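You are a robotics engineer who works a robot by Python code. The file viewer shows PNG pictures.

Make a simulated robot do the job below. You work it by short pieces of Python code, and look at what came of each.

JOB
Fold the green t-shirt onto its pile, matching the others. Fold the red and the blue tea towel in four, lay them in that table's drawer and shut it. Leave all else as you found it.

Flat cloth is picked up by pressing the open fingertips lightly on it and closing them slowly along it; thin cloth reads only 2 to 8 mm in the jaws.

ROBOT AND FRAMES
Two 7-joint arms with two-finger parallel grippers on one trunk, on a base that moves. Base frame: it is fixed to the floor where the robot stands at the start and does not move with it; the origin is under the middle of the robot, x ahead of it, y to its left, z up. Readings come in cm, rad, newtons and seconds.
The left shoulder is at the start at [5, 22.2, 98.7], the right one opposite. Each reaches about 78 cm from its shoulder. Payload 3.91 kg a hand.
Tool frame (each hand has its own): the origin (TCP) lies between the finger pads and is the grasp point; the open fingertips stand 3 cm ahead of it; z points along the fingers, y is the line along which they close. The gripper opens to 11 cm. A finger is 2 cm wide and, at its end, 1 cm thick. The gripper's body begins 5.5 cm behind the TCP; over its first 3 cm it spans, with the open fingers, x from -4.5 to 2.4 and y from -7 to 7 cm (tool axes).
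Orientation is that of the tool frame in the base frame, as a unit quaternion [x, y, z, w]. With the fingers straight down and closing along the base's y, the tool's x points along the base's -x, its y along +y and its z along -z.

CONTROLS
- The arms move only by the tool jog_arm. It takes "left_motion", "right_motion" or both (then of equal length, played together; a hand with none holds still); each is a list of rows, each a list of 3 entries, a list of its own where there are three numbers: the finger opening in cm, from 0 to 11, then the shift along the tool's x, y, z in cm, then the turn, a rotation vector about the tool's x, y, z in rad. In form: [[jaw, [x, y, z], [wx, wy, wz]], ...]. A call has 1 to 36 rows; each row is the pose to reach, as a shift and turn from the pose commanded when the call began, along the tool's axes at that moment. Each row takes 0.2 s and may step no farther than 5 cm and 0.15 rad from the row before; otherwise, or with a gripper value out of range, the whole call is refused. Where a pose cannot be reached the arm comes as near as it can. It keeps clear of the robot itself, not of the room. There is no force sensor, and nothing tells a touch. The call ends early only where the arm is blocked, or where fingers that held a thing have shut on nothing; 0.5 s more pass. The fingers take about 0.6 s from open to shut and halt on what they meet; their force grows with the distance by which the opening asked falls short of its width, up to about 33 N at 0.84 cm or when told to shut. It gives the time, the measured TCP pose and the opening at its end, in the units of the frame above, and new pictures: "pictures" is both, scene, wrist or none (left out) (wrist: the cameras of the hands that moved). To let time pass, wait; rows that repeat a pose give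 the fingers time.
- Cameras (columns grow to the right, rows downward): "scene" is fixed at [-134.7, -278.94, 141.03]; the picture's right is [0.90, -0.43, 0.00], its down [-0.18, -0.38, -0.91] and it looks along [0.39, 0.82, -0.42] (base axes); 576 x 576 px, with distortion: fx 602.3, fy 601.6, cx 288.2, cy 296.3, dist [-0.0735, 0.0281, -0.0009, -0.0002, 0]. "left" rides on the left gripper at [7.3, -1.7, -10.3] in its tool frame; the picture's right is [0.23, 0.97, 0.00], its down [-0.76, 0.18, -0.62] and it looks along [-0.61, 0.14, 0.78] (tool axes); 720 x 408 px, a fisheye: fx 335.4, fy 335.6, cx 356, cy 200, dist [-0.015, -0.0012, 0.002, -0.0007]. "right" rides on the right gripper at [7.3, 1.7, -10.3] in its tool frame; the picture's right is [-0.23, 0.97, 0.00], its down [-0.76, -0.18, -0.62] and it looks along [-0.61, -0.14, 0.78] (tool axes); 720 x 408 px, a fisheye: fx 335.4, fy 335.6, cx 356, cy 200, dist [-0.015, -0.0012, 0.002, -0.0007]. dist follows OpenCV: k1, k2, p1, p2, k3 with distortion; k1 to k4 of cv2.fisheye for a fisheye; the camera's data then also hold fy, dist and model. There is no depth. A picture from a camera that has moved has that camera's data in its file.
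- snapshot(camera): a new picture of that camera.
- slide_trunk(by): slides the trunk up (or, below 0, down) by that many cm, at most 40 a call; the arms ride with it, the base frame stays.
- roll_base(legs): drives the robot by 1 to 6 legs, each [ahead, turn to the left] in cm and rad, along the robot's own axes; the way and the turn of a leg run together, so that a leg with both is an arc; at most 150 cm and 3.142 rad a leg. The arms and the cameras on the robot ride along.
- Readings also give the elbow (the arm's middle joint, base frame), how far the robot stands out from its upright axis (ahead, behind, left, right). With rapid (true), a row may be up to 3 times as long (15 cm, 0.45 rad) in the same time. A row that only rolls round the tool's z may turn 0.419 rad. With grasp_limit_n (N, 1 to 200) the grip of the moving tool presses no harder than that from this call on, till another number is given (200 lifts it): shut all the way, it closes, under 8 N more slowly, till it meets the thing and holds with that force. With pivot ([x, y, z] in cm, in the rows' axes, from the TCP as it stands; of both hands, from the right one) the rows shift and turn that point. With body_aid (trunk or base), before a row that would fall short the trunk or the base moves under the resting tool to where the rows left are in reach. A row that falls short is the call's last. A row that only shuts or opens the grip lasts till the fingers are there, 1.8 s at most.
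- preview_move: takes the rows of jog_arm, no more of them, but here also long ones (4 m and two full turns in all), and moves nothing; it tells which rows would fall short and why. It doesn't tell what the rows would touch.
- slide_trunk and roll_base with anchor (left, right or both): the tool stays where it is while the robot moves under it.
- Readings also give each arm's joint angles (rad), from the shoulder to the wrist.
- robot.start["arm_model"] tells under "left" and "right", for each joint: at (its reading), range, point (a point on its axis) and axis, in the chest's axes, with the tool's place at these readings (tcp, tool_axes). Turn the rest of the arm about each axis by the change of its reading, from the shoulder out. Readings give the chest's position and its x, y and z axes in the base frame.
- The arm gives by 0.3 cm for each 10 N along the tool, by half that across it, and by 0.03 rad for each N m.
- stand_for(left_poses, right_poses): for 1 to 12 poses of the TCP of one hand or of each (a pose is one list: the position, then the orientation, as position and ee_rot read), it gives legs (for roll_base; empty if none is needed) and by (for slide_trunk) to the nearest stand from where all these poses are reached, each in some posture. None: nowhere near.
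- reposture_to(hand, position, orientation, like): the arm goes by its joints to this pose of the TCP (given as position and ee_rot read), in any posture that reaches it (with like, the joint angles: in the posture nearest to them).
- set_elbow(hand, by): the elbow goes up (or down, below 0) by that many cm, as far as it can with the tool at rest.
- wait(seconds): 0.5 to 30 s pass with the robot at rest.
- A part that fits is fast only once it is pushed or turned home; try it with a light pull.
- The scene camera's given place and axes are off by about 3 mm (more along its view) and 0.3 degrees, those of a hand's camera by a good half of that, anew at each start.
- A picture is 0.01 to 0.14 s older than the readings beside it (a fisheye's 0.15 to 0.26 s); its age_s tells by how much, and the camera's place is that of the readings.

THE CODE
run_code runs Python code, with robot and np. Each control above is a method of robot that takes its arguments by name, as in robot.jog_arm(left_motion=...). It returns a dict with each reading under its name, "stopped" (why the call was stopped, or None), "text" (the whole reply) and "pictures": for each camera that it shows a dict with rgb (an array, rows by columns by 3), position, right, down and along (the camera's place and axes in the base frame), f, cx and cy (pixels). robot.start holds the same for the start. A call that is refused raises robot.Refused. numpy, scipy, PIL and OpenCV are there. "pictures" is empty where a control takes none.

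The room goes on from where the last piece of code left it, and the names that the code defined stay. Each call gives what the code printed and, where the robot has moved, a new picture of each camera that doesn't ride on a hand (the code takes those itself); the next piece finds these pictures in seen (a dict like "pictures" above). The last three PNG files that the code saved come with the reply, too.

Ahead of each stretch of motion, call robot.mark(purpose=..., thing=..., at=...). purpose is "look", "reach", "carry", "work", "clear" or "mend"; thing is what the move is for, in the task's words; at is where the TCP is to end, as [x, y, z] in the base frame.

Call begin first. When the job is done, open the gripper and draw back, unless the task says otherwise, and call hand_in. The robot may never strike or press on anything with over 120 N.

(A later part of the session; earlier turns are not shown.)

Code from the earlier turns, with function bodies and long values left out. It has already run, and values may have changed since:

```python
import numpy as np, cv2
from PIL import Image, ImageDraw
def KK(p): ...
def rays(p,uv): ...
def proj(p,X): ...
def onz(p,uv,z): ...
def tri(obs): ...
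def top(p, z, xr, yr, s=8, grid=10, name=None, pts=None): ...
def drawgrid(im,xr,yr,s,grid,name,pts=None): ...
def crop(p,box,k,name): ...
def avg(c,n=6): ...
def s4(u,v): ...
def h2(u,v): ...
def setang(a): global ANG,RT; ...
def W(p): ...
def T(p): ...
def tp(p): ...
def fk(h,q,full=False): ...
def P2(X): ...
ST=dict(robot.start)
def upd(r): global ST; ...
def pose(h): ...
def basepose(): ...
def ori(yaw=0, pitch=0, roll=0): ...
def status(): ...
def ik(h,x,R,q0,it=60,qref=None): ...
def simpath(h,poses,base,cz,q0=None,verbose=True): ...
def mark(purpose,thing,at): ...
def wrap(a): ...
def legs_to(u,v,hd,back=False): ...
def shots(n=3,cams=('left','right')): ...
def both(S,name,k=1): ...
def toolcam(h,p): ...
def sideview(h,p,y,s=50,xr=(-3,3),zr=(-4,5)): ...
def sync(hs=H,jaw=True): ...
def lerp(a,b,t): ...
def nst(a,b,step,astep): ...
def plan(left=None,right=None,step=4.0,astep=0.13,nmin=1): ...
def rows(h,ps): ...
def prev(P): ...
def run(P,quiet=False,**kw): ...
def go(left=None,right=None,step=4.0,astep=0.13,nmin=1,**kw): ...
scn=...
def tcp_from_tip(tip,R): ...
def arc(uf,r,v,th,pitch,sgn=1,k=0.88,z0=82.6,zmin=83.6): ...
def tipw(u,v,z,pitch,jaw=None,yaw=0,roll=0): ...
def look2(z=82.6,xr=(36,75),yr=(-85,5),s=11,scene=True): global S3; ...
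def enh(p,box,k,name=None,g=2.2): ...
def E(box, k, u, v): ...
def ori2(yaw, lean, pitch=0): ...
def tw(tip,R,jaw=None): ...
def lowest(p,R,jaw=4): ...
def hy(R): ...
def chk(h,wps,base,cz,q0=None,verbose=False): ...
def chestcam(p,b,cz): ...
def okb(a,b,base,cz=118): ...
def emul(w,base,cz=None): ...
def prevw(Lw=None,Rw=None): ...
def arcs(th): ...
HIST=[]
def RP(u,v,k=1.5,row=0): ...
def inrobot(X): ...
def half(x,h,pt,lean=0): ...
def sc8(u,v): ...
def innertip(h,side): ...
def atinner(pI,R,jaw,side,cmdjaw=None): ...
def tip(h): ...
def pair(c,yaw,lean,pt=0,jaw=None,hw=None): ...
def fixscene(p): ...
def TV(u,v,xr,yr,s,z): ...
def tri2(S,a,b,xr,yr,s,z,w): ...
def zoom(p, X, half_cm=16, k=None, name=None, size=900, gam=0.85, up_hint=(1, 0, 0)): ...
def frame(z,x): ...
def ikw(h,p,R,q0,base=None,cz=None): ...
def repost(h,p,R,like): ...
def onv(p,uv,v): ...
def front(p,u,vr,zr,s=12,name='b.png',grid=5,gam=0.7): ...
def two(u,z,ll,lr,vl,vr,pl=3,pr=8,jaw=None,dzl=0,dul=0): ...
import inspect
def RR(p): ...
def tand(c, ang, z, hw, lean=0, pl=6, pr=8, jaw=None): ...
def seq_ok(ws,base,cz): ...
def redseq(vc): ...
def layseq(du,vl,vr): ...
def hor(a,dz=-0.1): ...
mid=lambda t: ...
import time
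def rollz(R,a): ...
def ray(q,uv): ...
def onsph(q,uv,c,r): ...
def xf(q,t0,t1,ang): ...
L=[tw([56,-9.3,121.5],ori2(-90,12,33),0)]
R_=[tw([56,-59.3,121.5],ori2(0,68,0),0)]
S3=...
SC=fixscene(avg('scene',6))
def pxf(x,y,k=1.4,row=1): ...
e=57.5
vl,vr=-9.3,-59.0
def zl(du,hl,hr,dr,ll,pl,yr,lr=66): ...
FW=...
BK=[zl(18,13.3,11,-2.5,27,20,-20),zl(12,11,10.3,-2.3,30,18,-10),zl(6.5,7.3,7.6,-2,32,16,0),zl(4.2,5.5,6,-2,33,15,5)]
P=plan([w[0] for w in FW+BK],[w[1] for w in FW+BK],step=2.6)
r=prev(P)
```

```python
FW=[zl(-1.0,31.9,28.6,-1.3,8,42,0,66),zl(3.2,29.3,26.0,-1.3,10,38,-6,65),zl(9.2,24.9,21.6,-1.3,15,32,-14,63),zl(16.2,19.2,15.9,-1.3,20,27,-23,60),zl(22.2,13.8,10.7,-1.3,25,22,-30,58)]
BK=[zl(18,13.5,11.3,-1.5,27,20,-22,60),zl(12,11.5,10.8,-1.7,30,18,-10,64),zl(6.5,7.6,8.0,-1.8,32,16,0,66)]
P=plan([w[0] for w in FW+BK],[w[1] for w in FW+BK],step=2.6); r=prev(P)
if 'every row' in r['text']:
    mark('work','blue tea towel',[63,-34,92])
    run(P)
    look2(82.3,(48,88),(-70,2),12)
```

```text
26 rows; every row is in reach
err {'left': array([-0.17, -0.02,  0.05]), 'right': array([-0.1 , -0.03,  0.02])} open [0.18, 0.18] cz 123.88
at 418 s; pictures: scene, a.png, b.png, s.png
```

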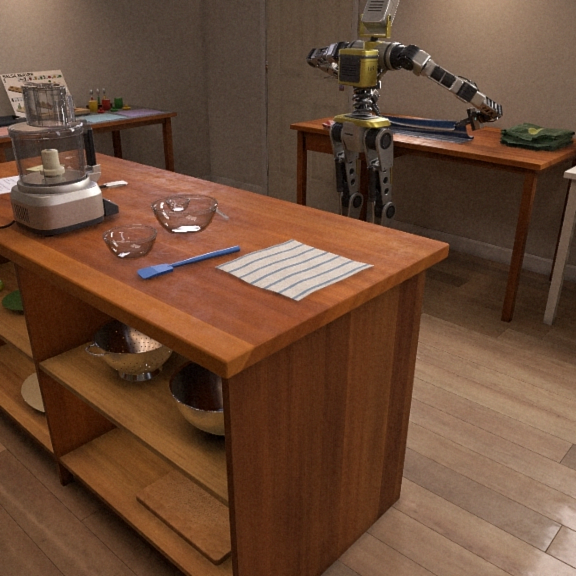

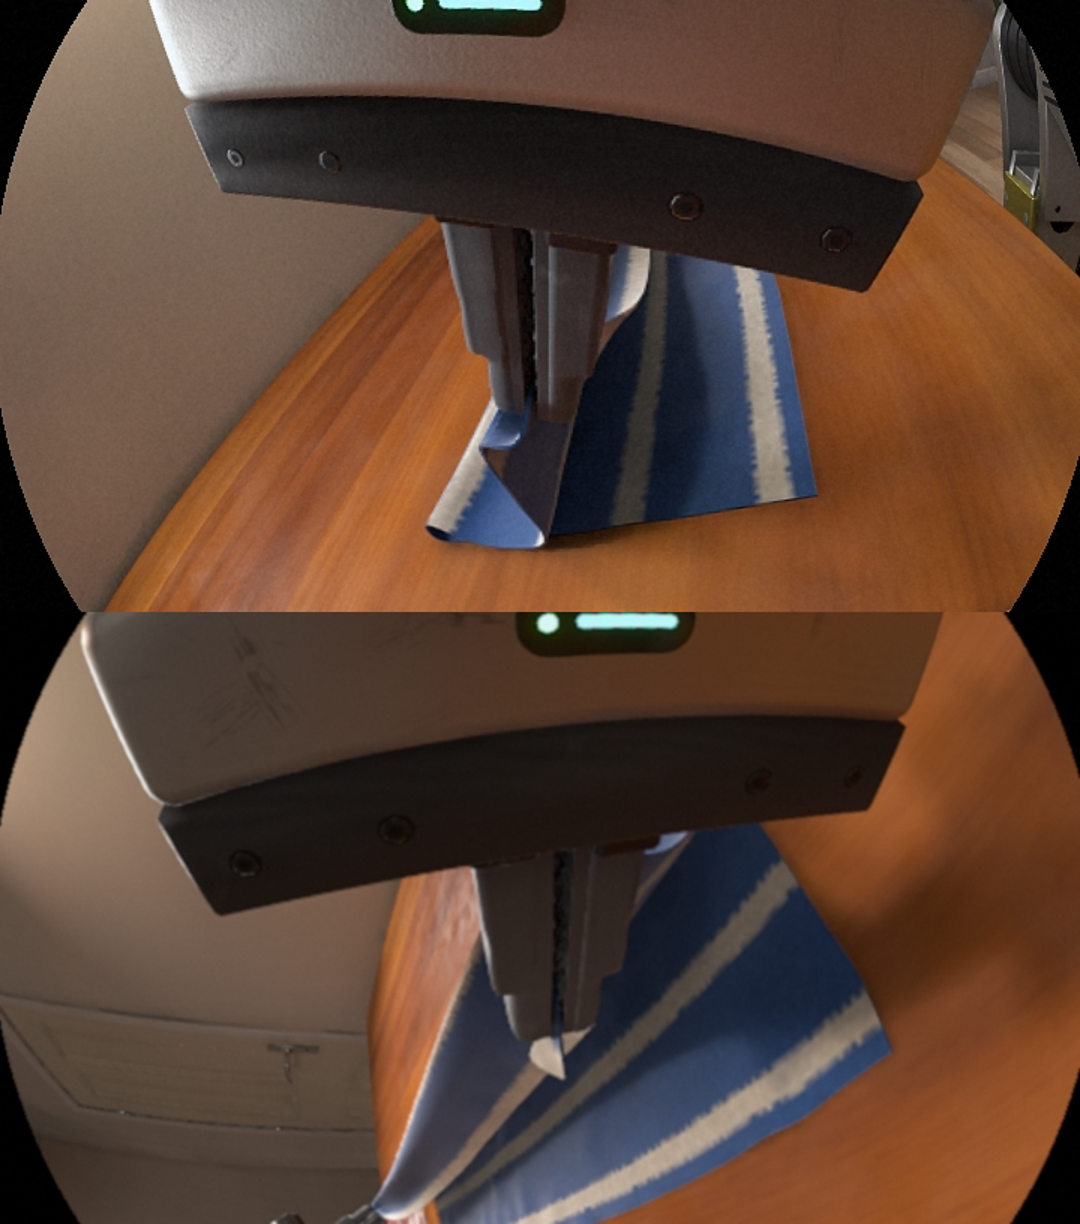

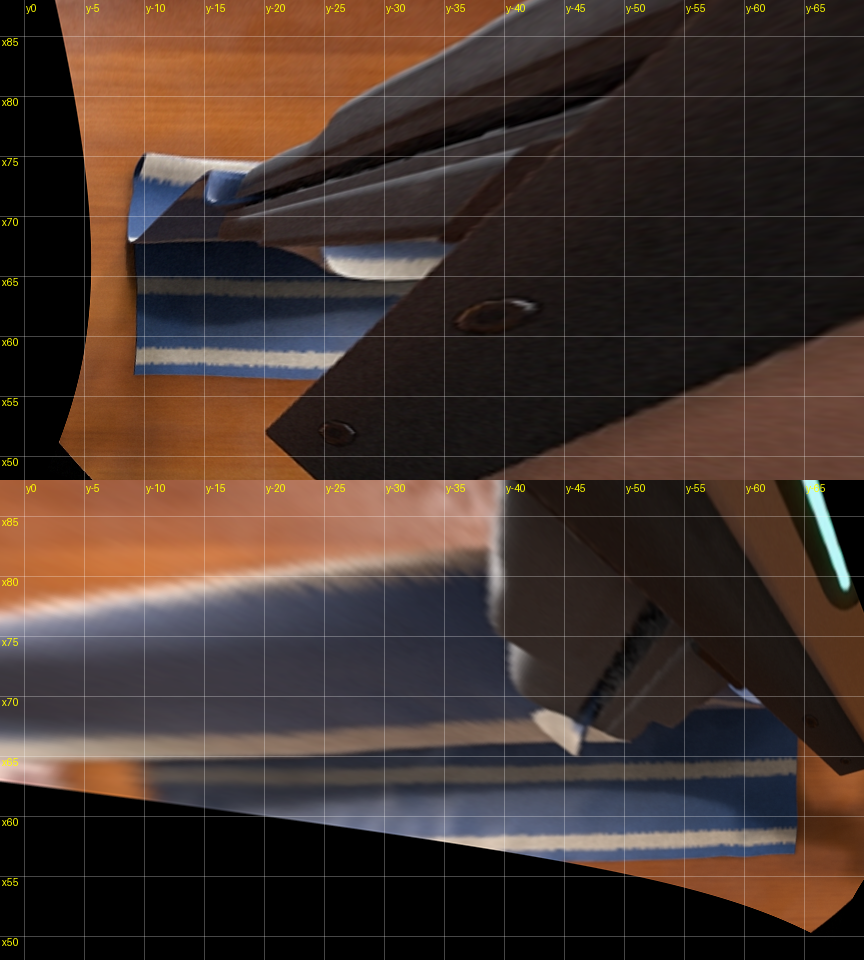

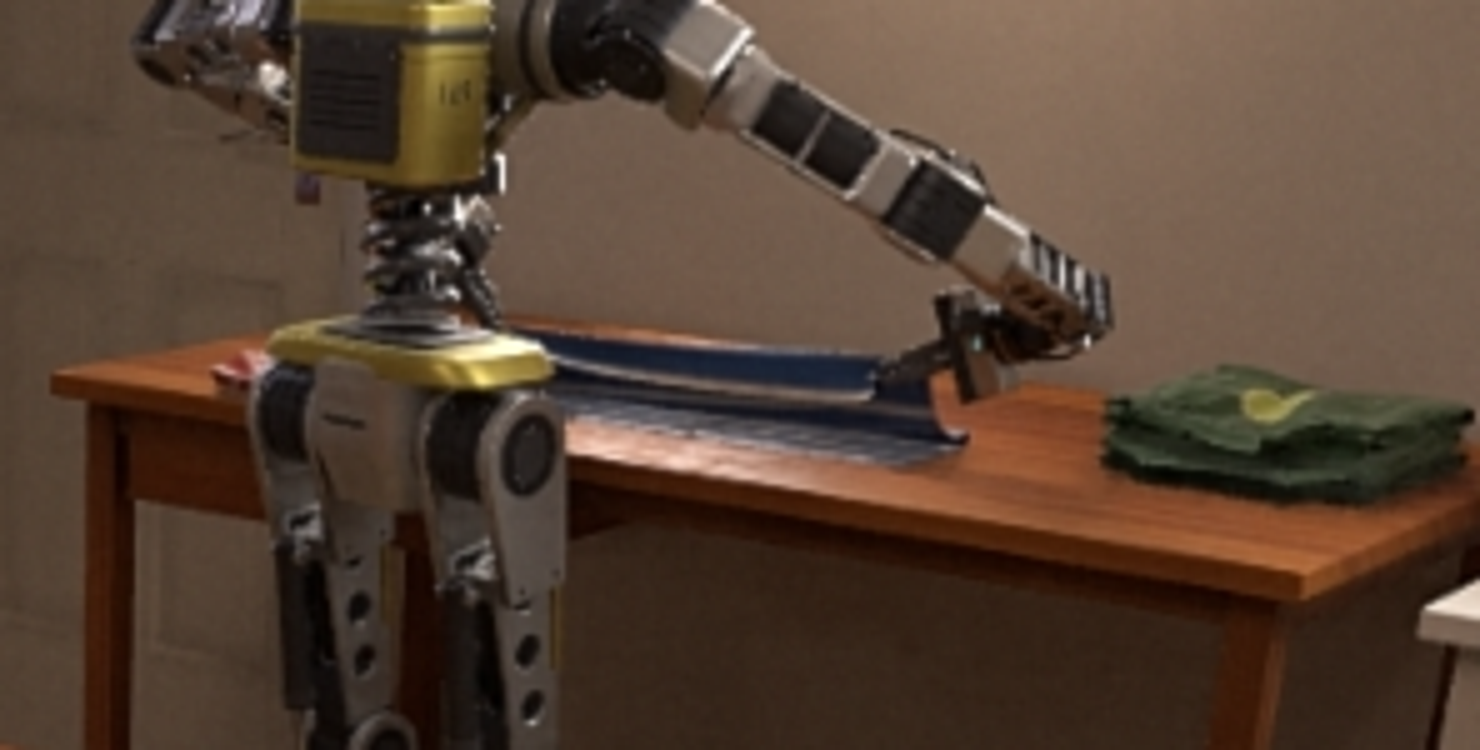

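```python
L=[tw([59.8,vl,87.6],ori2(-90,38,14),0)]; R_=[tw([58.2,vr-0.2,88.0],ori2(10,66,0),0)]
P=plan(L,R_,step=2); r=prev(P)
if 'every row' in r['text']:
    run(P)
    S3=shots(3); both(S3,'a.png',1.5)
    scn('s.png',(370,105,490,150),12)
```

```text
3 rows; every row is in reach
err {'left': array([-0.13, -0.05,  0.06]), 'right': array([-0.15, -0.04,  0.04])} open [0.18, 0.18] cz 123.85
at 419 s; pictures: scene, a.png, s.png
```

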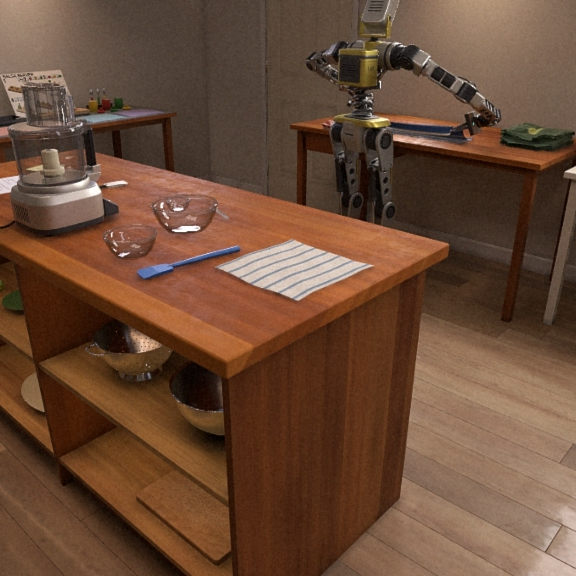

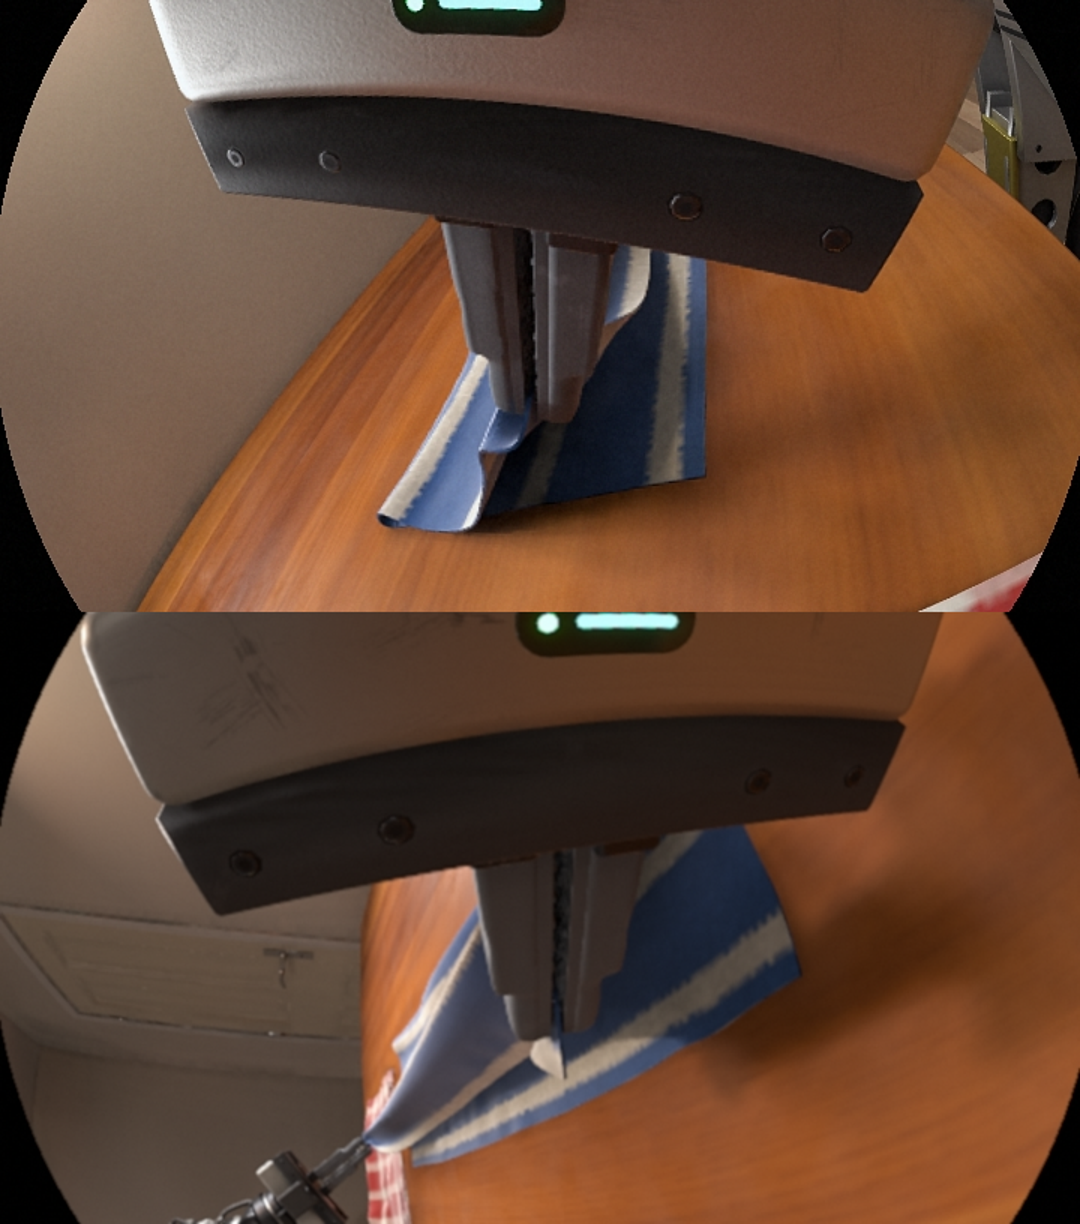

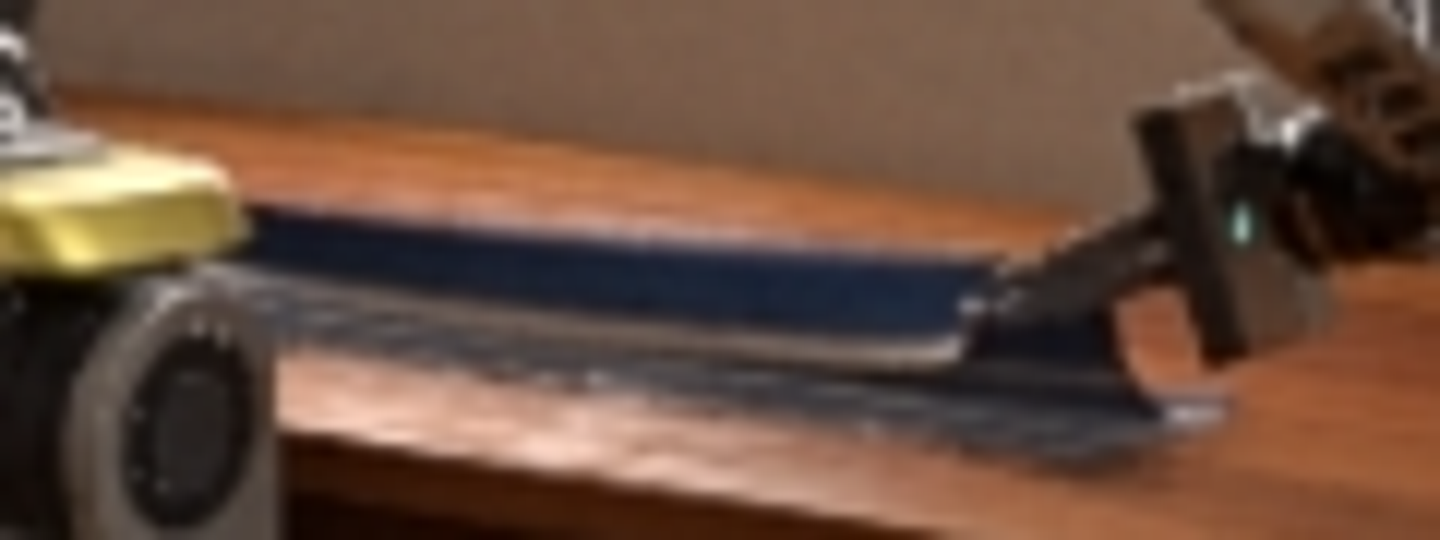

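```python
for z_ in (84,84.7,85.5):
    print(z_,[onz(S3['left'],pxf(*p_,k=1.5,row=0),z_)[0].round(1) for p_ in ((650,255),(649,290),(640,308),(610,335))],[onz(S3['right'],pxf(*p_,k=1.5),z_)[0].round(1) for p_ in ((525,1058),(490,1083),(450,1117),(415,1145))])
front(fixscene(avg('scene',8)),59,(-70,-10),(80,95),16,name='b.png',grid=2)
print(onz(S3['left'],pxf(380,520,k=1.5,row=0),82.8),onz(S3['left'],pxf(706,476,k=1.5,row=0),82.2),onz(S3['right'],pxf(801,974,k=1.5),82.2))
```

```text
84 [array([ 58.9, -22.6,  84. ]), array([ 58.8, -19.2,  84. ]), array([ 59.2, -18. ,  84. ]), array([ 60.6, -16.7,  84. ])] [array([ 59.2, -49. ,  84. ]), array([ 59.2, -43.7,  84. ]), array([ 58.6, -34.5,  84. ]), array([ 57.8, -21.1,  84. ])]
84.7 [array([ 58.4, -21.2,  84.7]), array([ 58.3, -18. ,  84.7]), array([ 58.7, -16.8,  84.7]), array([ 60.1, -15.6,  84.7])] [array([ 58.8, -50.4,  84.7]), array([ 58.8, -45.5,  84.7]), array([ 58.2, -36.9,  84.7]), array([ 57.5, -24.3,  84.7])]
85.5 [array([ 57.9, -19.6,  85.5]), array([ 57.8, -16.6,  85.5]), array([ 58.2, -15.5,  85.5]), array([ 59.4, -14.4,  85.5])] [array([ 58.4, -52.1,  85.5]), array([ 58.3, -47.5,  85.5]), array([ 57.8, -39.6,  85.5]), array([ 57.2, -27.9,  85.5])]
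[[73.74 -9.16 82.8 ]] [[56.74 -9.17 82.2 ]] [[ 56.89 -64.14  82.2 ]]
at 419 s; pictures: b.png
```

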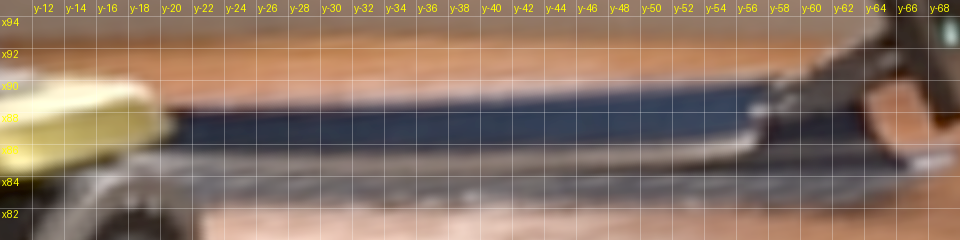

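```python
RL=ori2(-90,36,12); Rr=ori2(12,54,0)
L=[tw([58.2,vl,85.6],ori2(-90,38,14),0),tw([59.0,vl,84.0],RL,0),tw([59.0,vl,84.0],RL,2.6),tw([56.5,vl+1.8,84.9],RL,2.8),tw([54.5,vl+2,89.5],RL,3.0),tw([60,-16,101],ori2(-105,5,-8),4.5)]
R_=[tw([56.9,-59.2,85.8],ori2(12,60,0),0),tw([57.9,-59.3,84.4],Rr,0),tw([57.9,-59.3,84.4],Rr,1.8),tw([57.3,-63.8,85.8],Rr,2.0),tw([56,-64.5,90],ori2(10,45,0),3.0),tw([56,-53,101],ori2(5,10,-8),4.5)]
print([lowest(*w) for w in L[:4]],[lowest(*w) for w in R_[:4]])
P=plan(L,R_,step=[1.2,1,1,1.5,2.5,4],nmin=[1,1,3,2,1,1]); r=prev(P)
if 'every row' in r['text']:
    n=4
    P1=plan(L[:2],R_[:2],step=[1.2,1]); run(P1)
    mark('clear','blue tea towel',[58,-35,104])
    run(plan(L[2:],R_[2:],step=[1,1.5,2.5,4],nmin=[3,2,1,1]))
    look2(82.4,(48,88),(-72,0),12)
```

```text
[{'tip': 84.9, 'body': 87.3, 'cam': 89.6}, {'tip': 83.3, 'body': 86.1, 'cam': 88.6}, {'tip': 82.6, 'body': 86.1, 'cam': 88.6}, {'tip': 83.4, 'body': 87.0, 'cam': 89.5}] [{'tip': 85.1, 'body': 83.9, 'cam': 87.8}, {'tip': 83.8, 'body': 83.7, 'cam': 87.6}, {'tip': 83.0, 'body': 83.7, 'cam': 87.6}, {'tip': 84.4, 'body': 85.1, 'cam': 89.0}]
20 rows; left hand would fall short: row 14, 15, 16, 17, 18, 19, 20 (row 14: joint 4 at its end (1 is at the shoulder); short by 0.9 cm and 0.0 rad; another posture of the arm reaches the last pose; with body_aid the robot looks for a place from which the rows are in reach)
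at 419 s; pictures: scene
```

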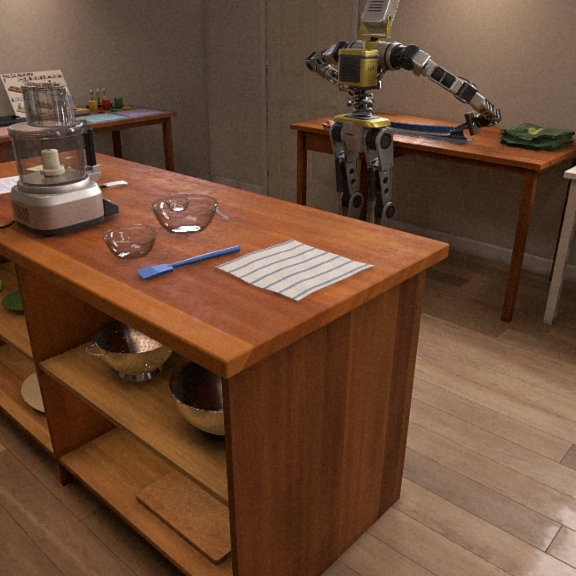

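```python
L[4]=tw([56,vl+2.5,89.5],ori2(-90,15,12),3.0); L[5]=tw([64,-17,101],ori2(-105,3,-6),4.5)
P=plan(L,R_,step=[1.2,1,1,1.5,2.5,4],nmin=[1,1,3,2,1,1]); r=prev(P)
if 'every row' in r['text']:
    P1=plan(L[:2],R_[:2],step=[1.2,1]); run(P1)
    mark('clear','blue tea towel',[58,-35,104])
    run(plan(L[2:],R_[2:],step=[1,1.5,2.5,4],nmin=[3,2,1,1]))
    look2(82.4,(48,88),(-72,0),12)
```

```text
20 rows; every row is in reach
err {'left': array([-0.17, -0.12,  0.09]), 'right': array([-0.1 ,  0.  ,  0.09])} open [0.18, 0.18] cz 123.85
err {'left': array([-0.15, -0.06,  0.17]), 'right': array([-0.09, -0.01,  0.16])} open [4.49, 4.49] cz 123.77
at 424 s; pictures: scene, a.png, b.png, s.png
```

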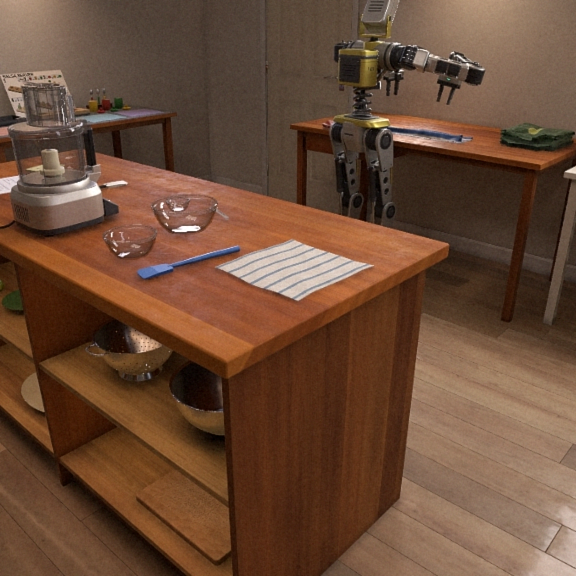

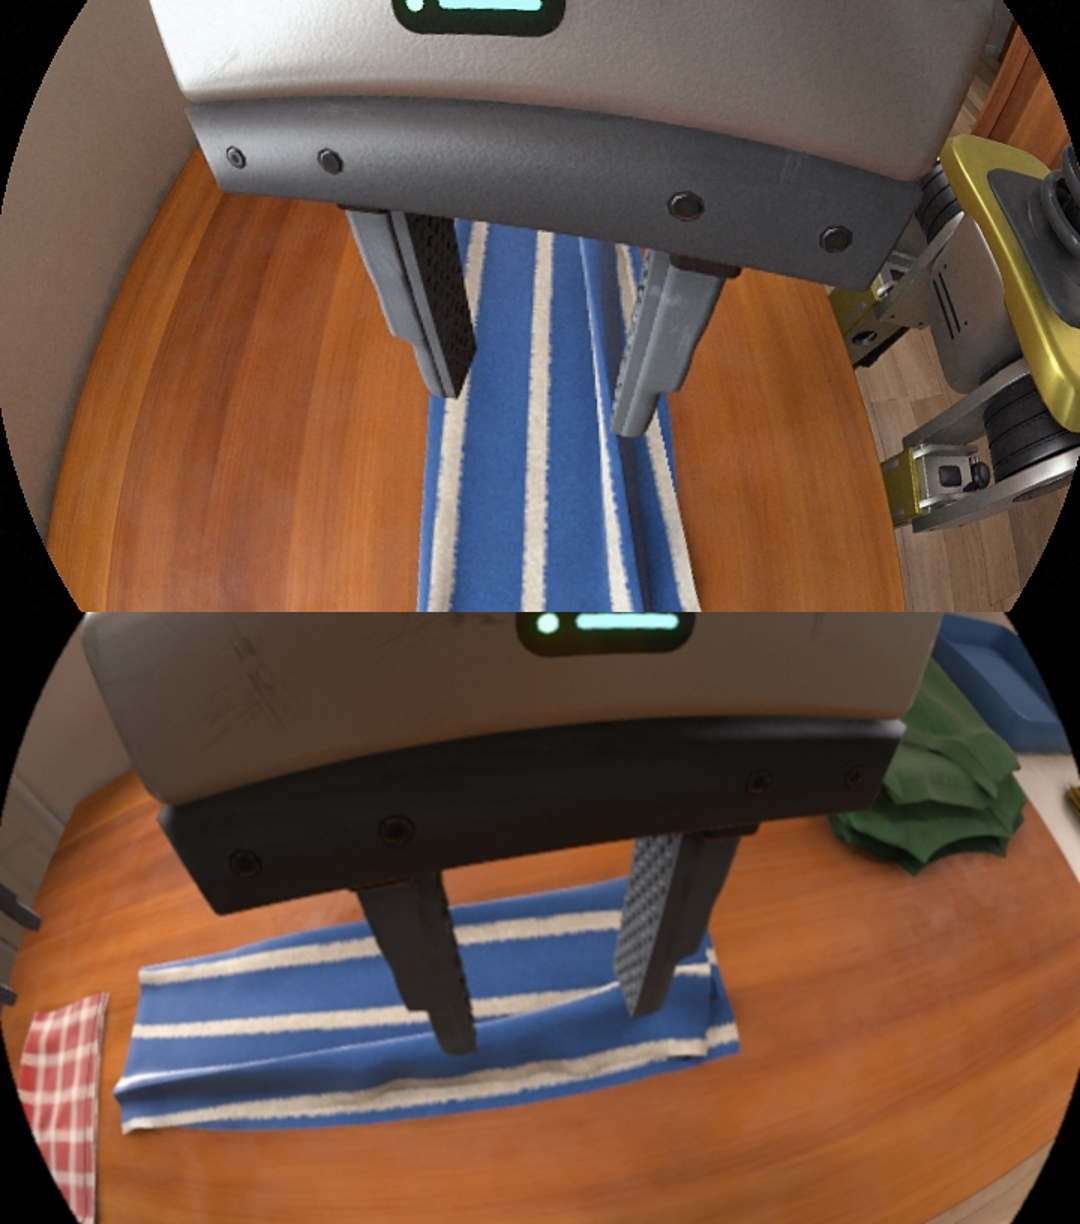

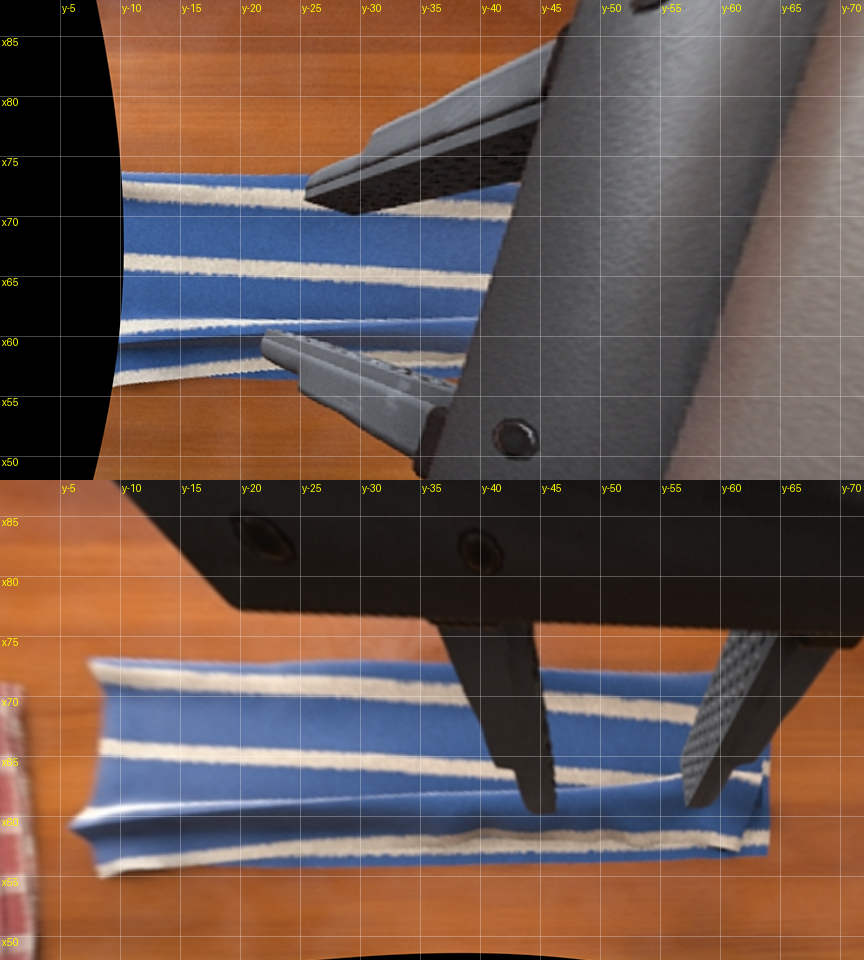

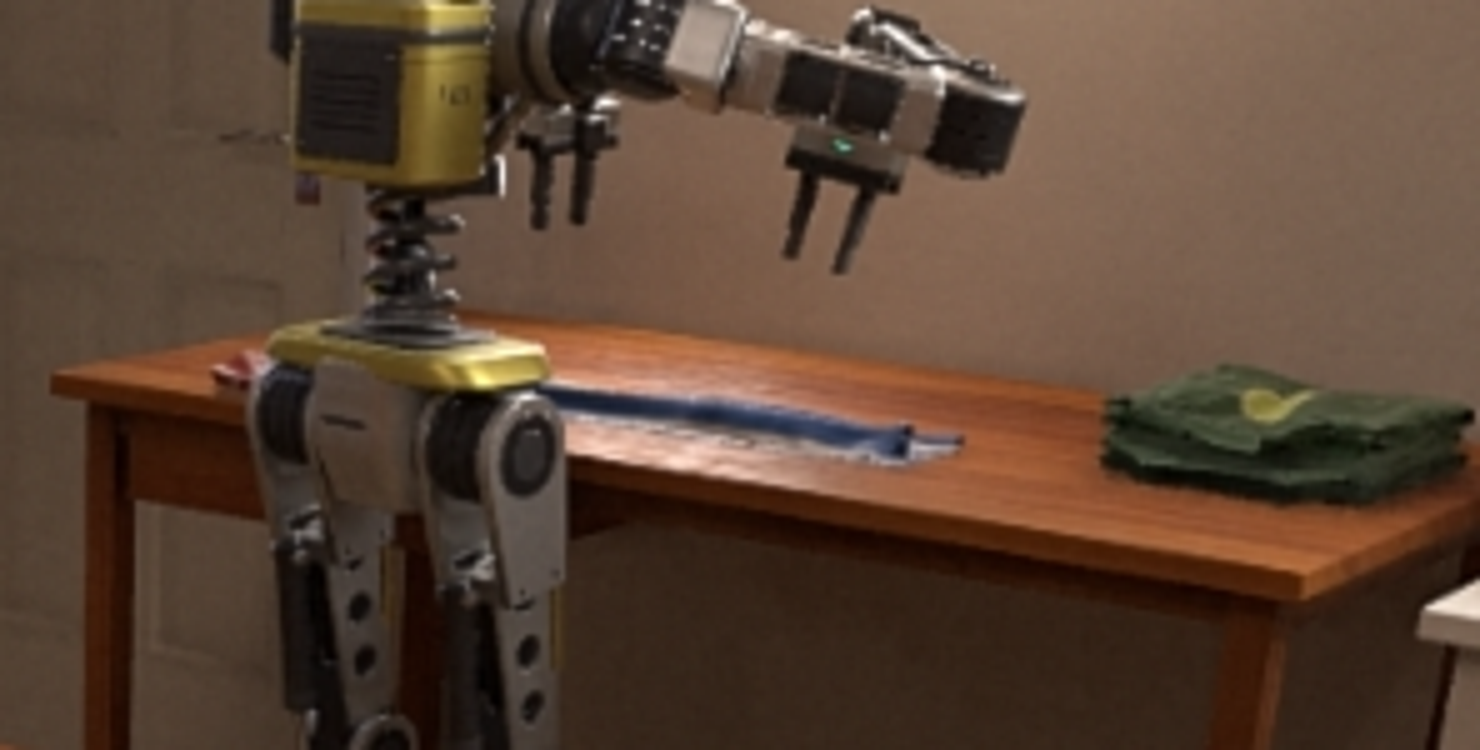

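```python
vm=-36.7
RLf=ori2(-180,0,2); RRn=ori2(0,0,6)
L=[tw([70,-32,93],ori2(-160,0,2),5.0),tw([69.2,vm,86],RLf,5.0),tw([69.2,vm,84.3],RLf,5.0)]
R_=[tw([54.5,-42,93],ori2(0,3,8),5.0),tw([57,vm,86],ori2(0,0,12),5.0),tw([57.5,vm,84.3],ori2(0,0,12),5.0)]
P=plan(L+[tw([73.7,vm,82.1],RLf,5)],R_+[tw([57.5,vm,82.1],RRn,5)]); r=prev(P)
```

```text
14 rows; every row is in reach
at 424 s; pictures: scene
```

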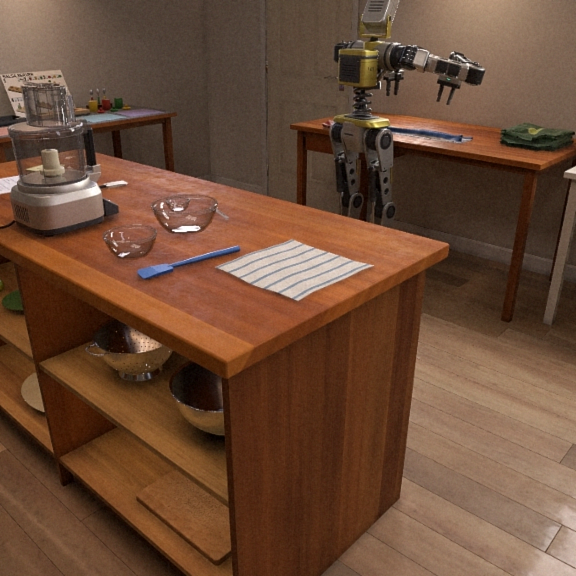

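```python
mark('reach','blue tea towel',[63,vm,87])
go(L,R_,step=[4,3,2])
S3=shots(4); both(S3,'a.png',1.3)
a=np.array(top(S3['right'],82.3,(53,64),(-47,-27),45,grid=1,name='b.png'))
b_=np.array(top(S3['left'],82.5,(66,77),(-47,-27),45,grid=1,name='b.png'))
Image.fromarray(np.vstack([b_,a])).save('b.png')
```

```text
err {'left': array([-0.16, -0.02,  0.07]), 'right': array([-0.09, -0.04,  0.02])} open [5.08, 5.08] cz 123.77
at 427 s; pictures: scene, a.png, b.png
```

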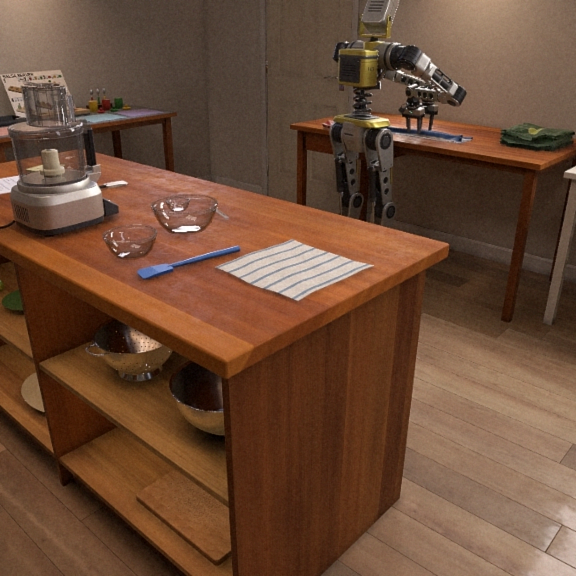

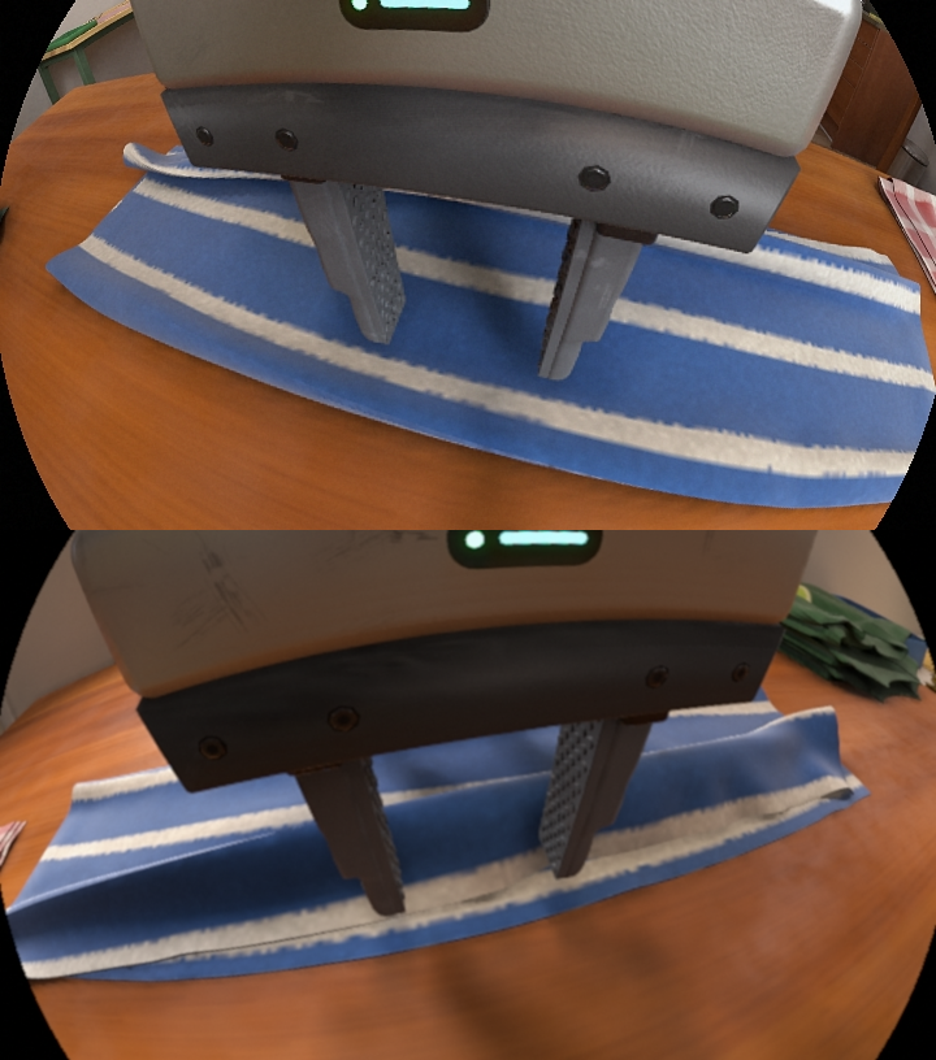

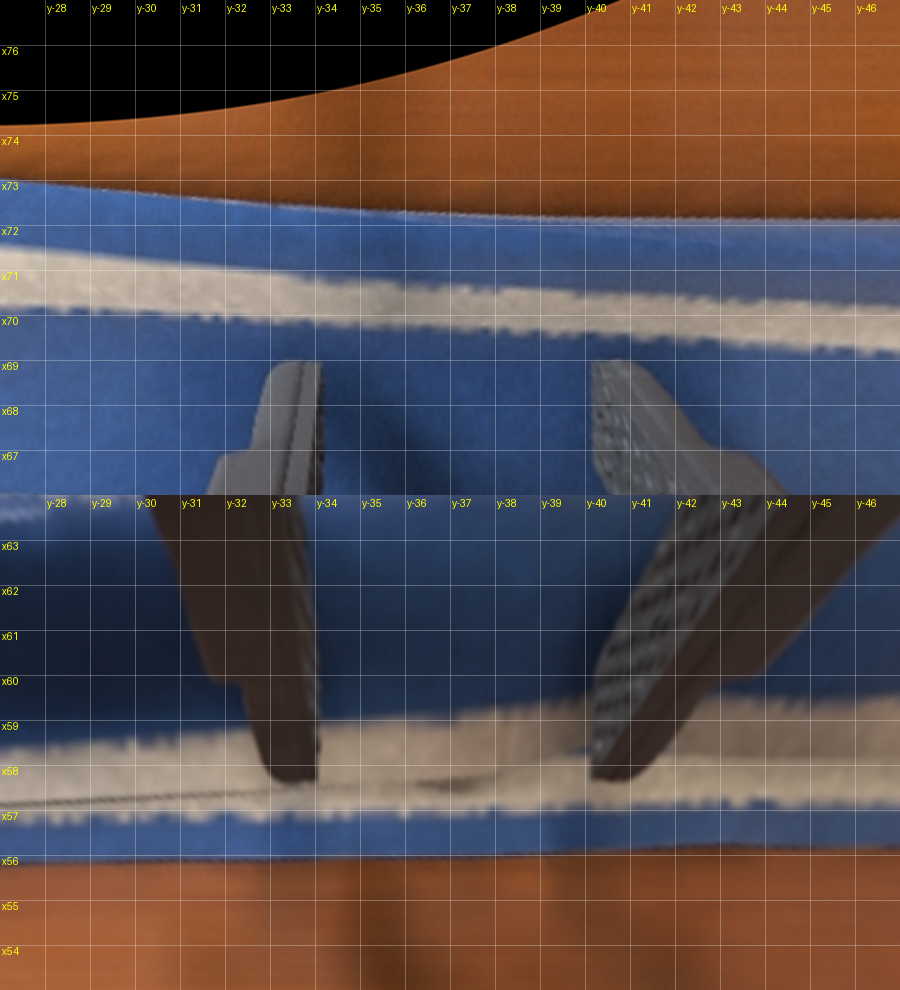

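```python
RLf=ori2(-180,0,7); RRn=ori2(0,0,3)
L=[tw([68.7,vm,83.0],RLf,5.0),tw([68.7,vm,82.2],RLf,5.0),tw([72.8,vm,82.2],RLf,5.0)]
R_=[tw([57.7,vm,83.0],ori2(0,0,5),5.0),tw([57.7,vm,82.08],RRn,5.0),tw([57.7,vm,82.08],RRn,5.0)]
P=plan(L,R_,step=[1.3,0.6,0.9]); r=prev(P)
if 'every row' in r['text']:
    mark('work','blue tea towel',[72.8,vm,85])
    run(P)
    S3=shots(4); both(S3,'a.png',1.3)
    a=np.array(top(S3['right'],82.3,(52,78),(-68,-5),15,grid=2,name='b.png'))
    b_=np.array(top(S3['left'],82.5,(52,78),(-68,-5),15,grid=2,name='b.png'))
    Image.fromarray(np.vstack([b_,a])).save('b.png')
    scn('s.png',(370,105,490,150),12)
```

```text
9 rows; every row is in reach
err {'left': array([-0.3 ,  0.02,  0.21]), 'right': array([ 0.02, -0.  ,  0.23])} open [5.06, 4.99] cz 123.77
at 430 s; pictures: scene, a.png, b.png, s.png
```

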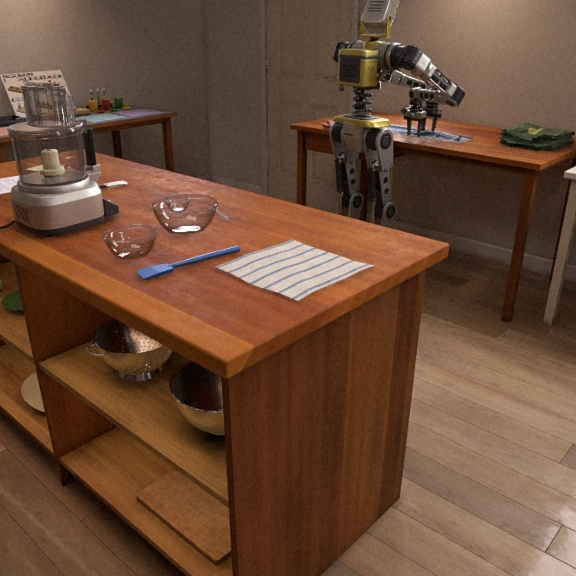

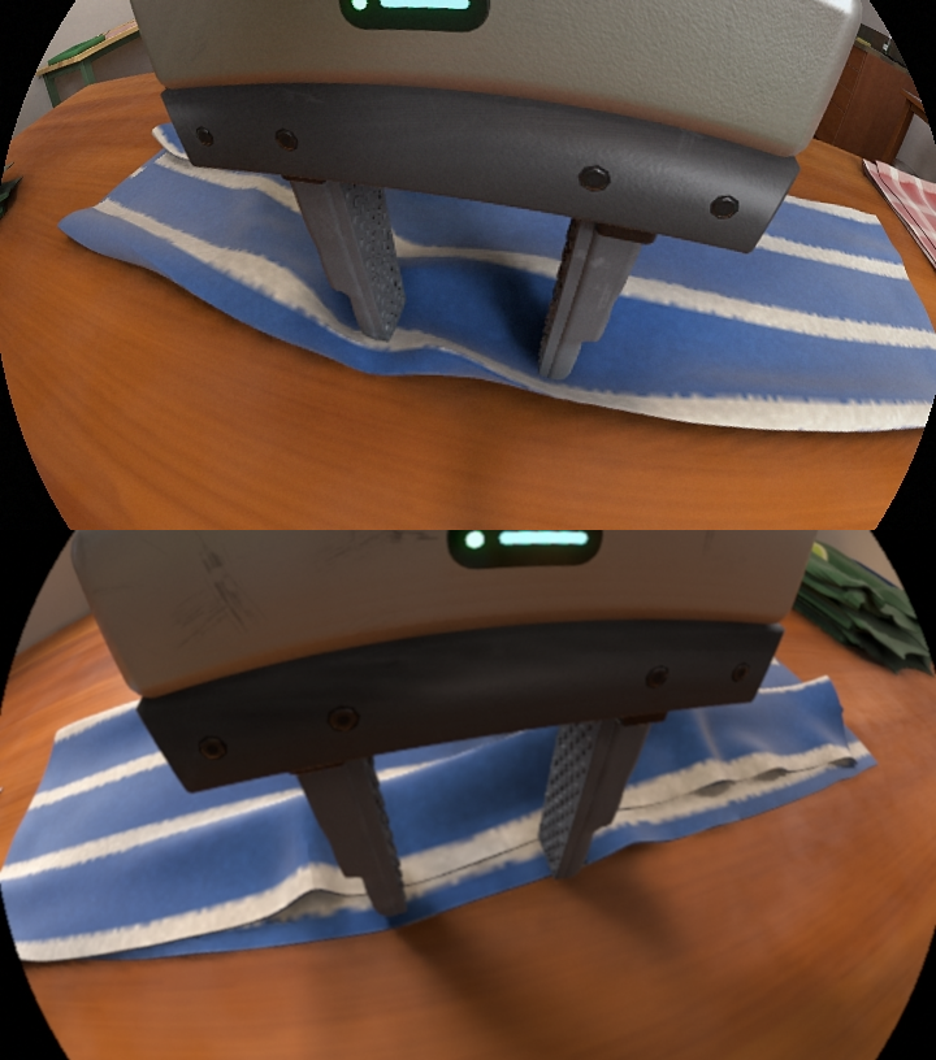

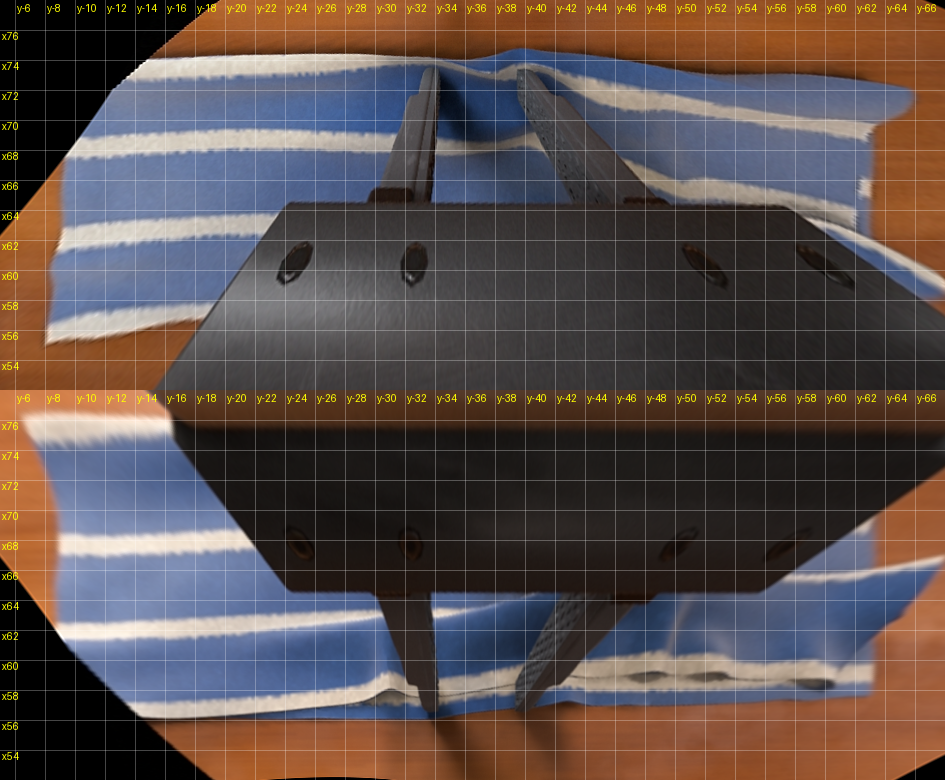

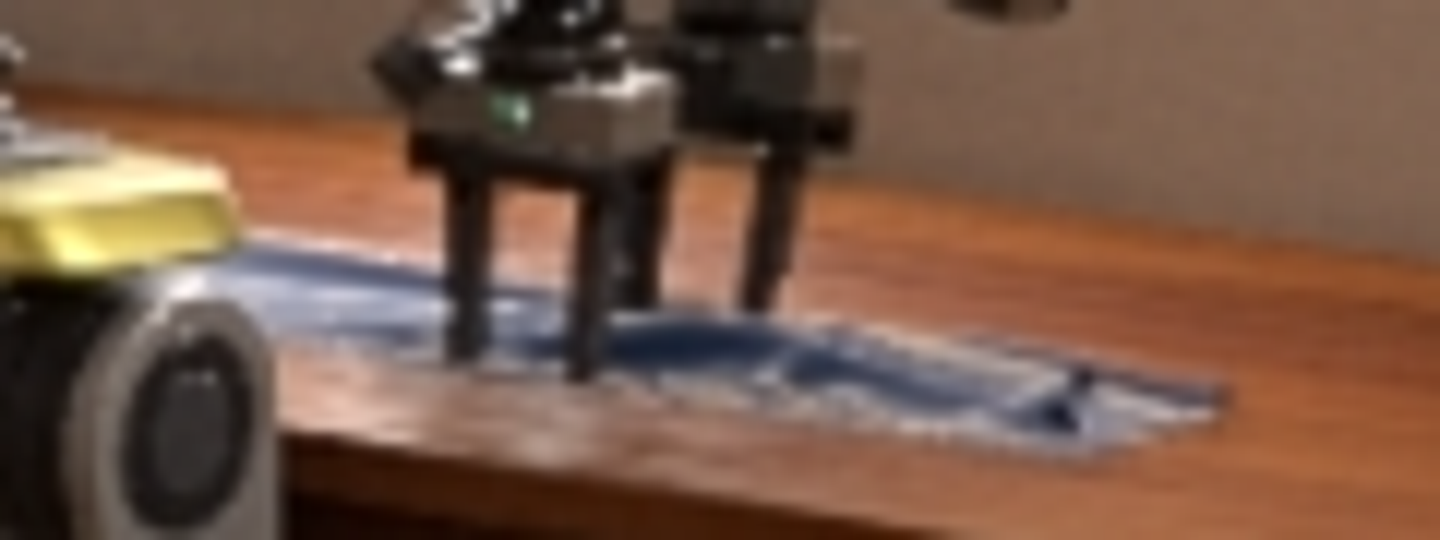

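```python
L=[tw([72.8,vm,82.08],ori2(-180,0,6),5.0),tw([72.8,vm,82.08],ori2(-180,0,6),0.0)]
R_=[tw([57.7,vm,82.0],RRn,5.0),tw([57.7,vm,82.02],RRn,0.0)]
mark('reach','blue tea towel',[65.2,vm,85])
run(plan(L+[L[-1]],R_+[R_[-1]],nmin=[1,9,2]))
mark('work','blue tea towel',[65.2,vm,92])
a=tand((65.25,vm),-90,89,7.65,0,5,5,0.0)
go([a[0]],[a[1]],step=2.5)
S3=shots(3); both(S3,'a.png',1.5)
```

```text
err {'left': array([-0.19, -0.06,  0.35]), 'right': array([0.03, 0.05, 0.28])} open [0.64, 0.21] cz 123.77
err {'left': array([-0.13,  0.05,  0.11]), 'right': array([-0.04, -0.01,  0.07])} open [0.35, 0.21] cz 123.77
at 440 s; pictures: scene, a.png
```

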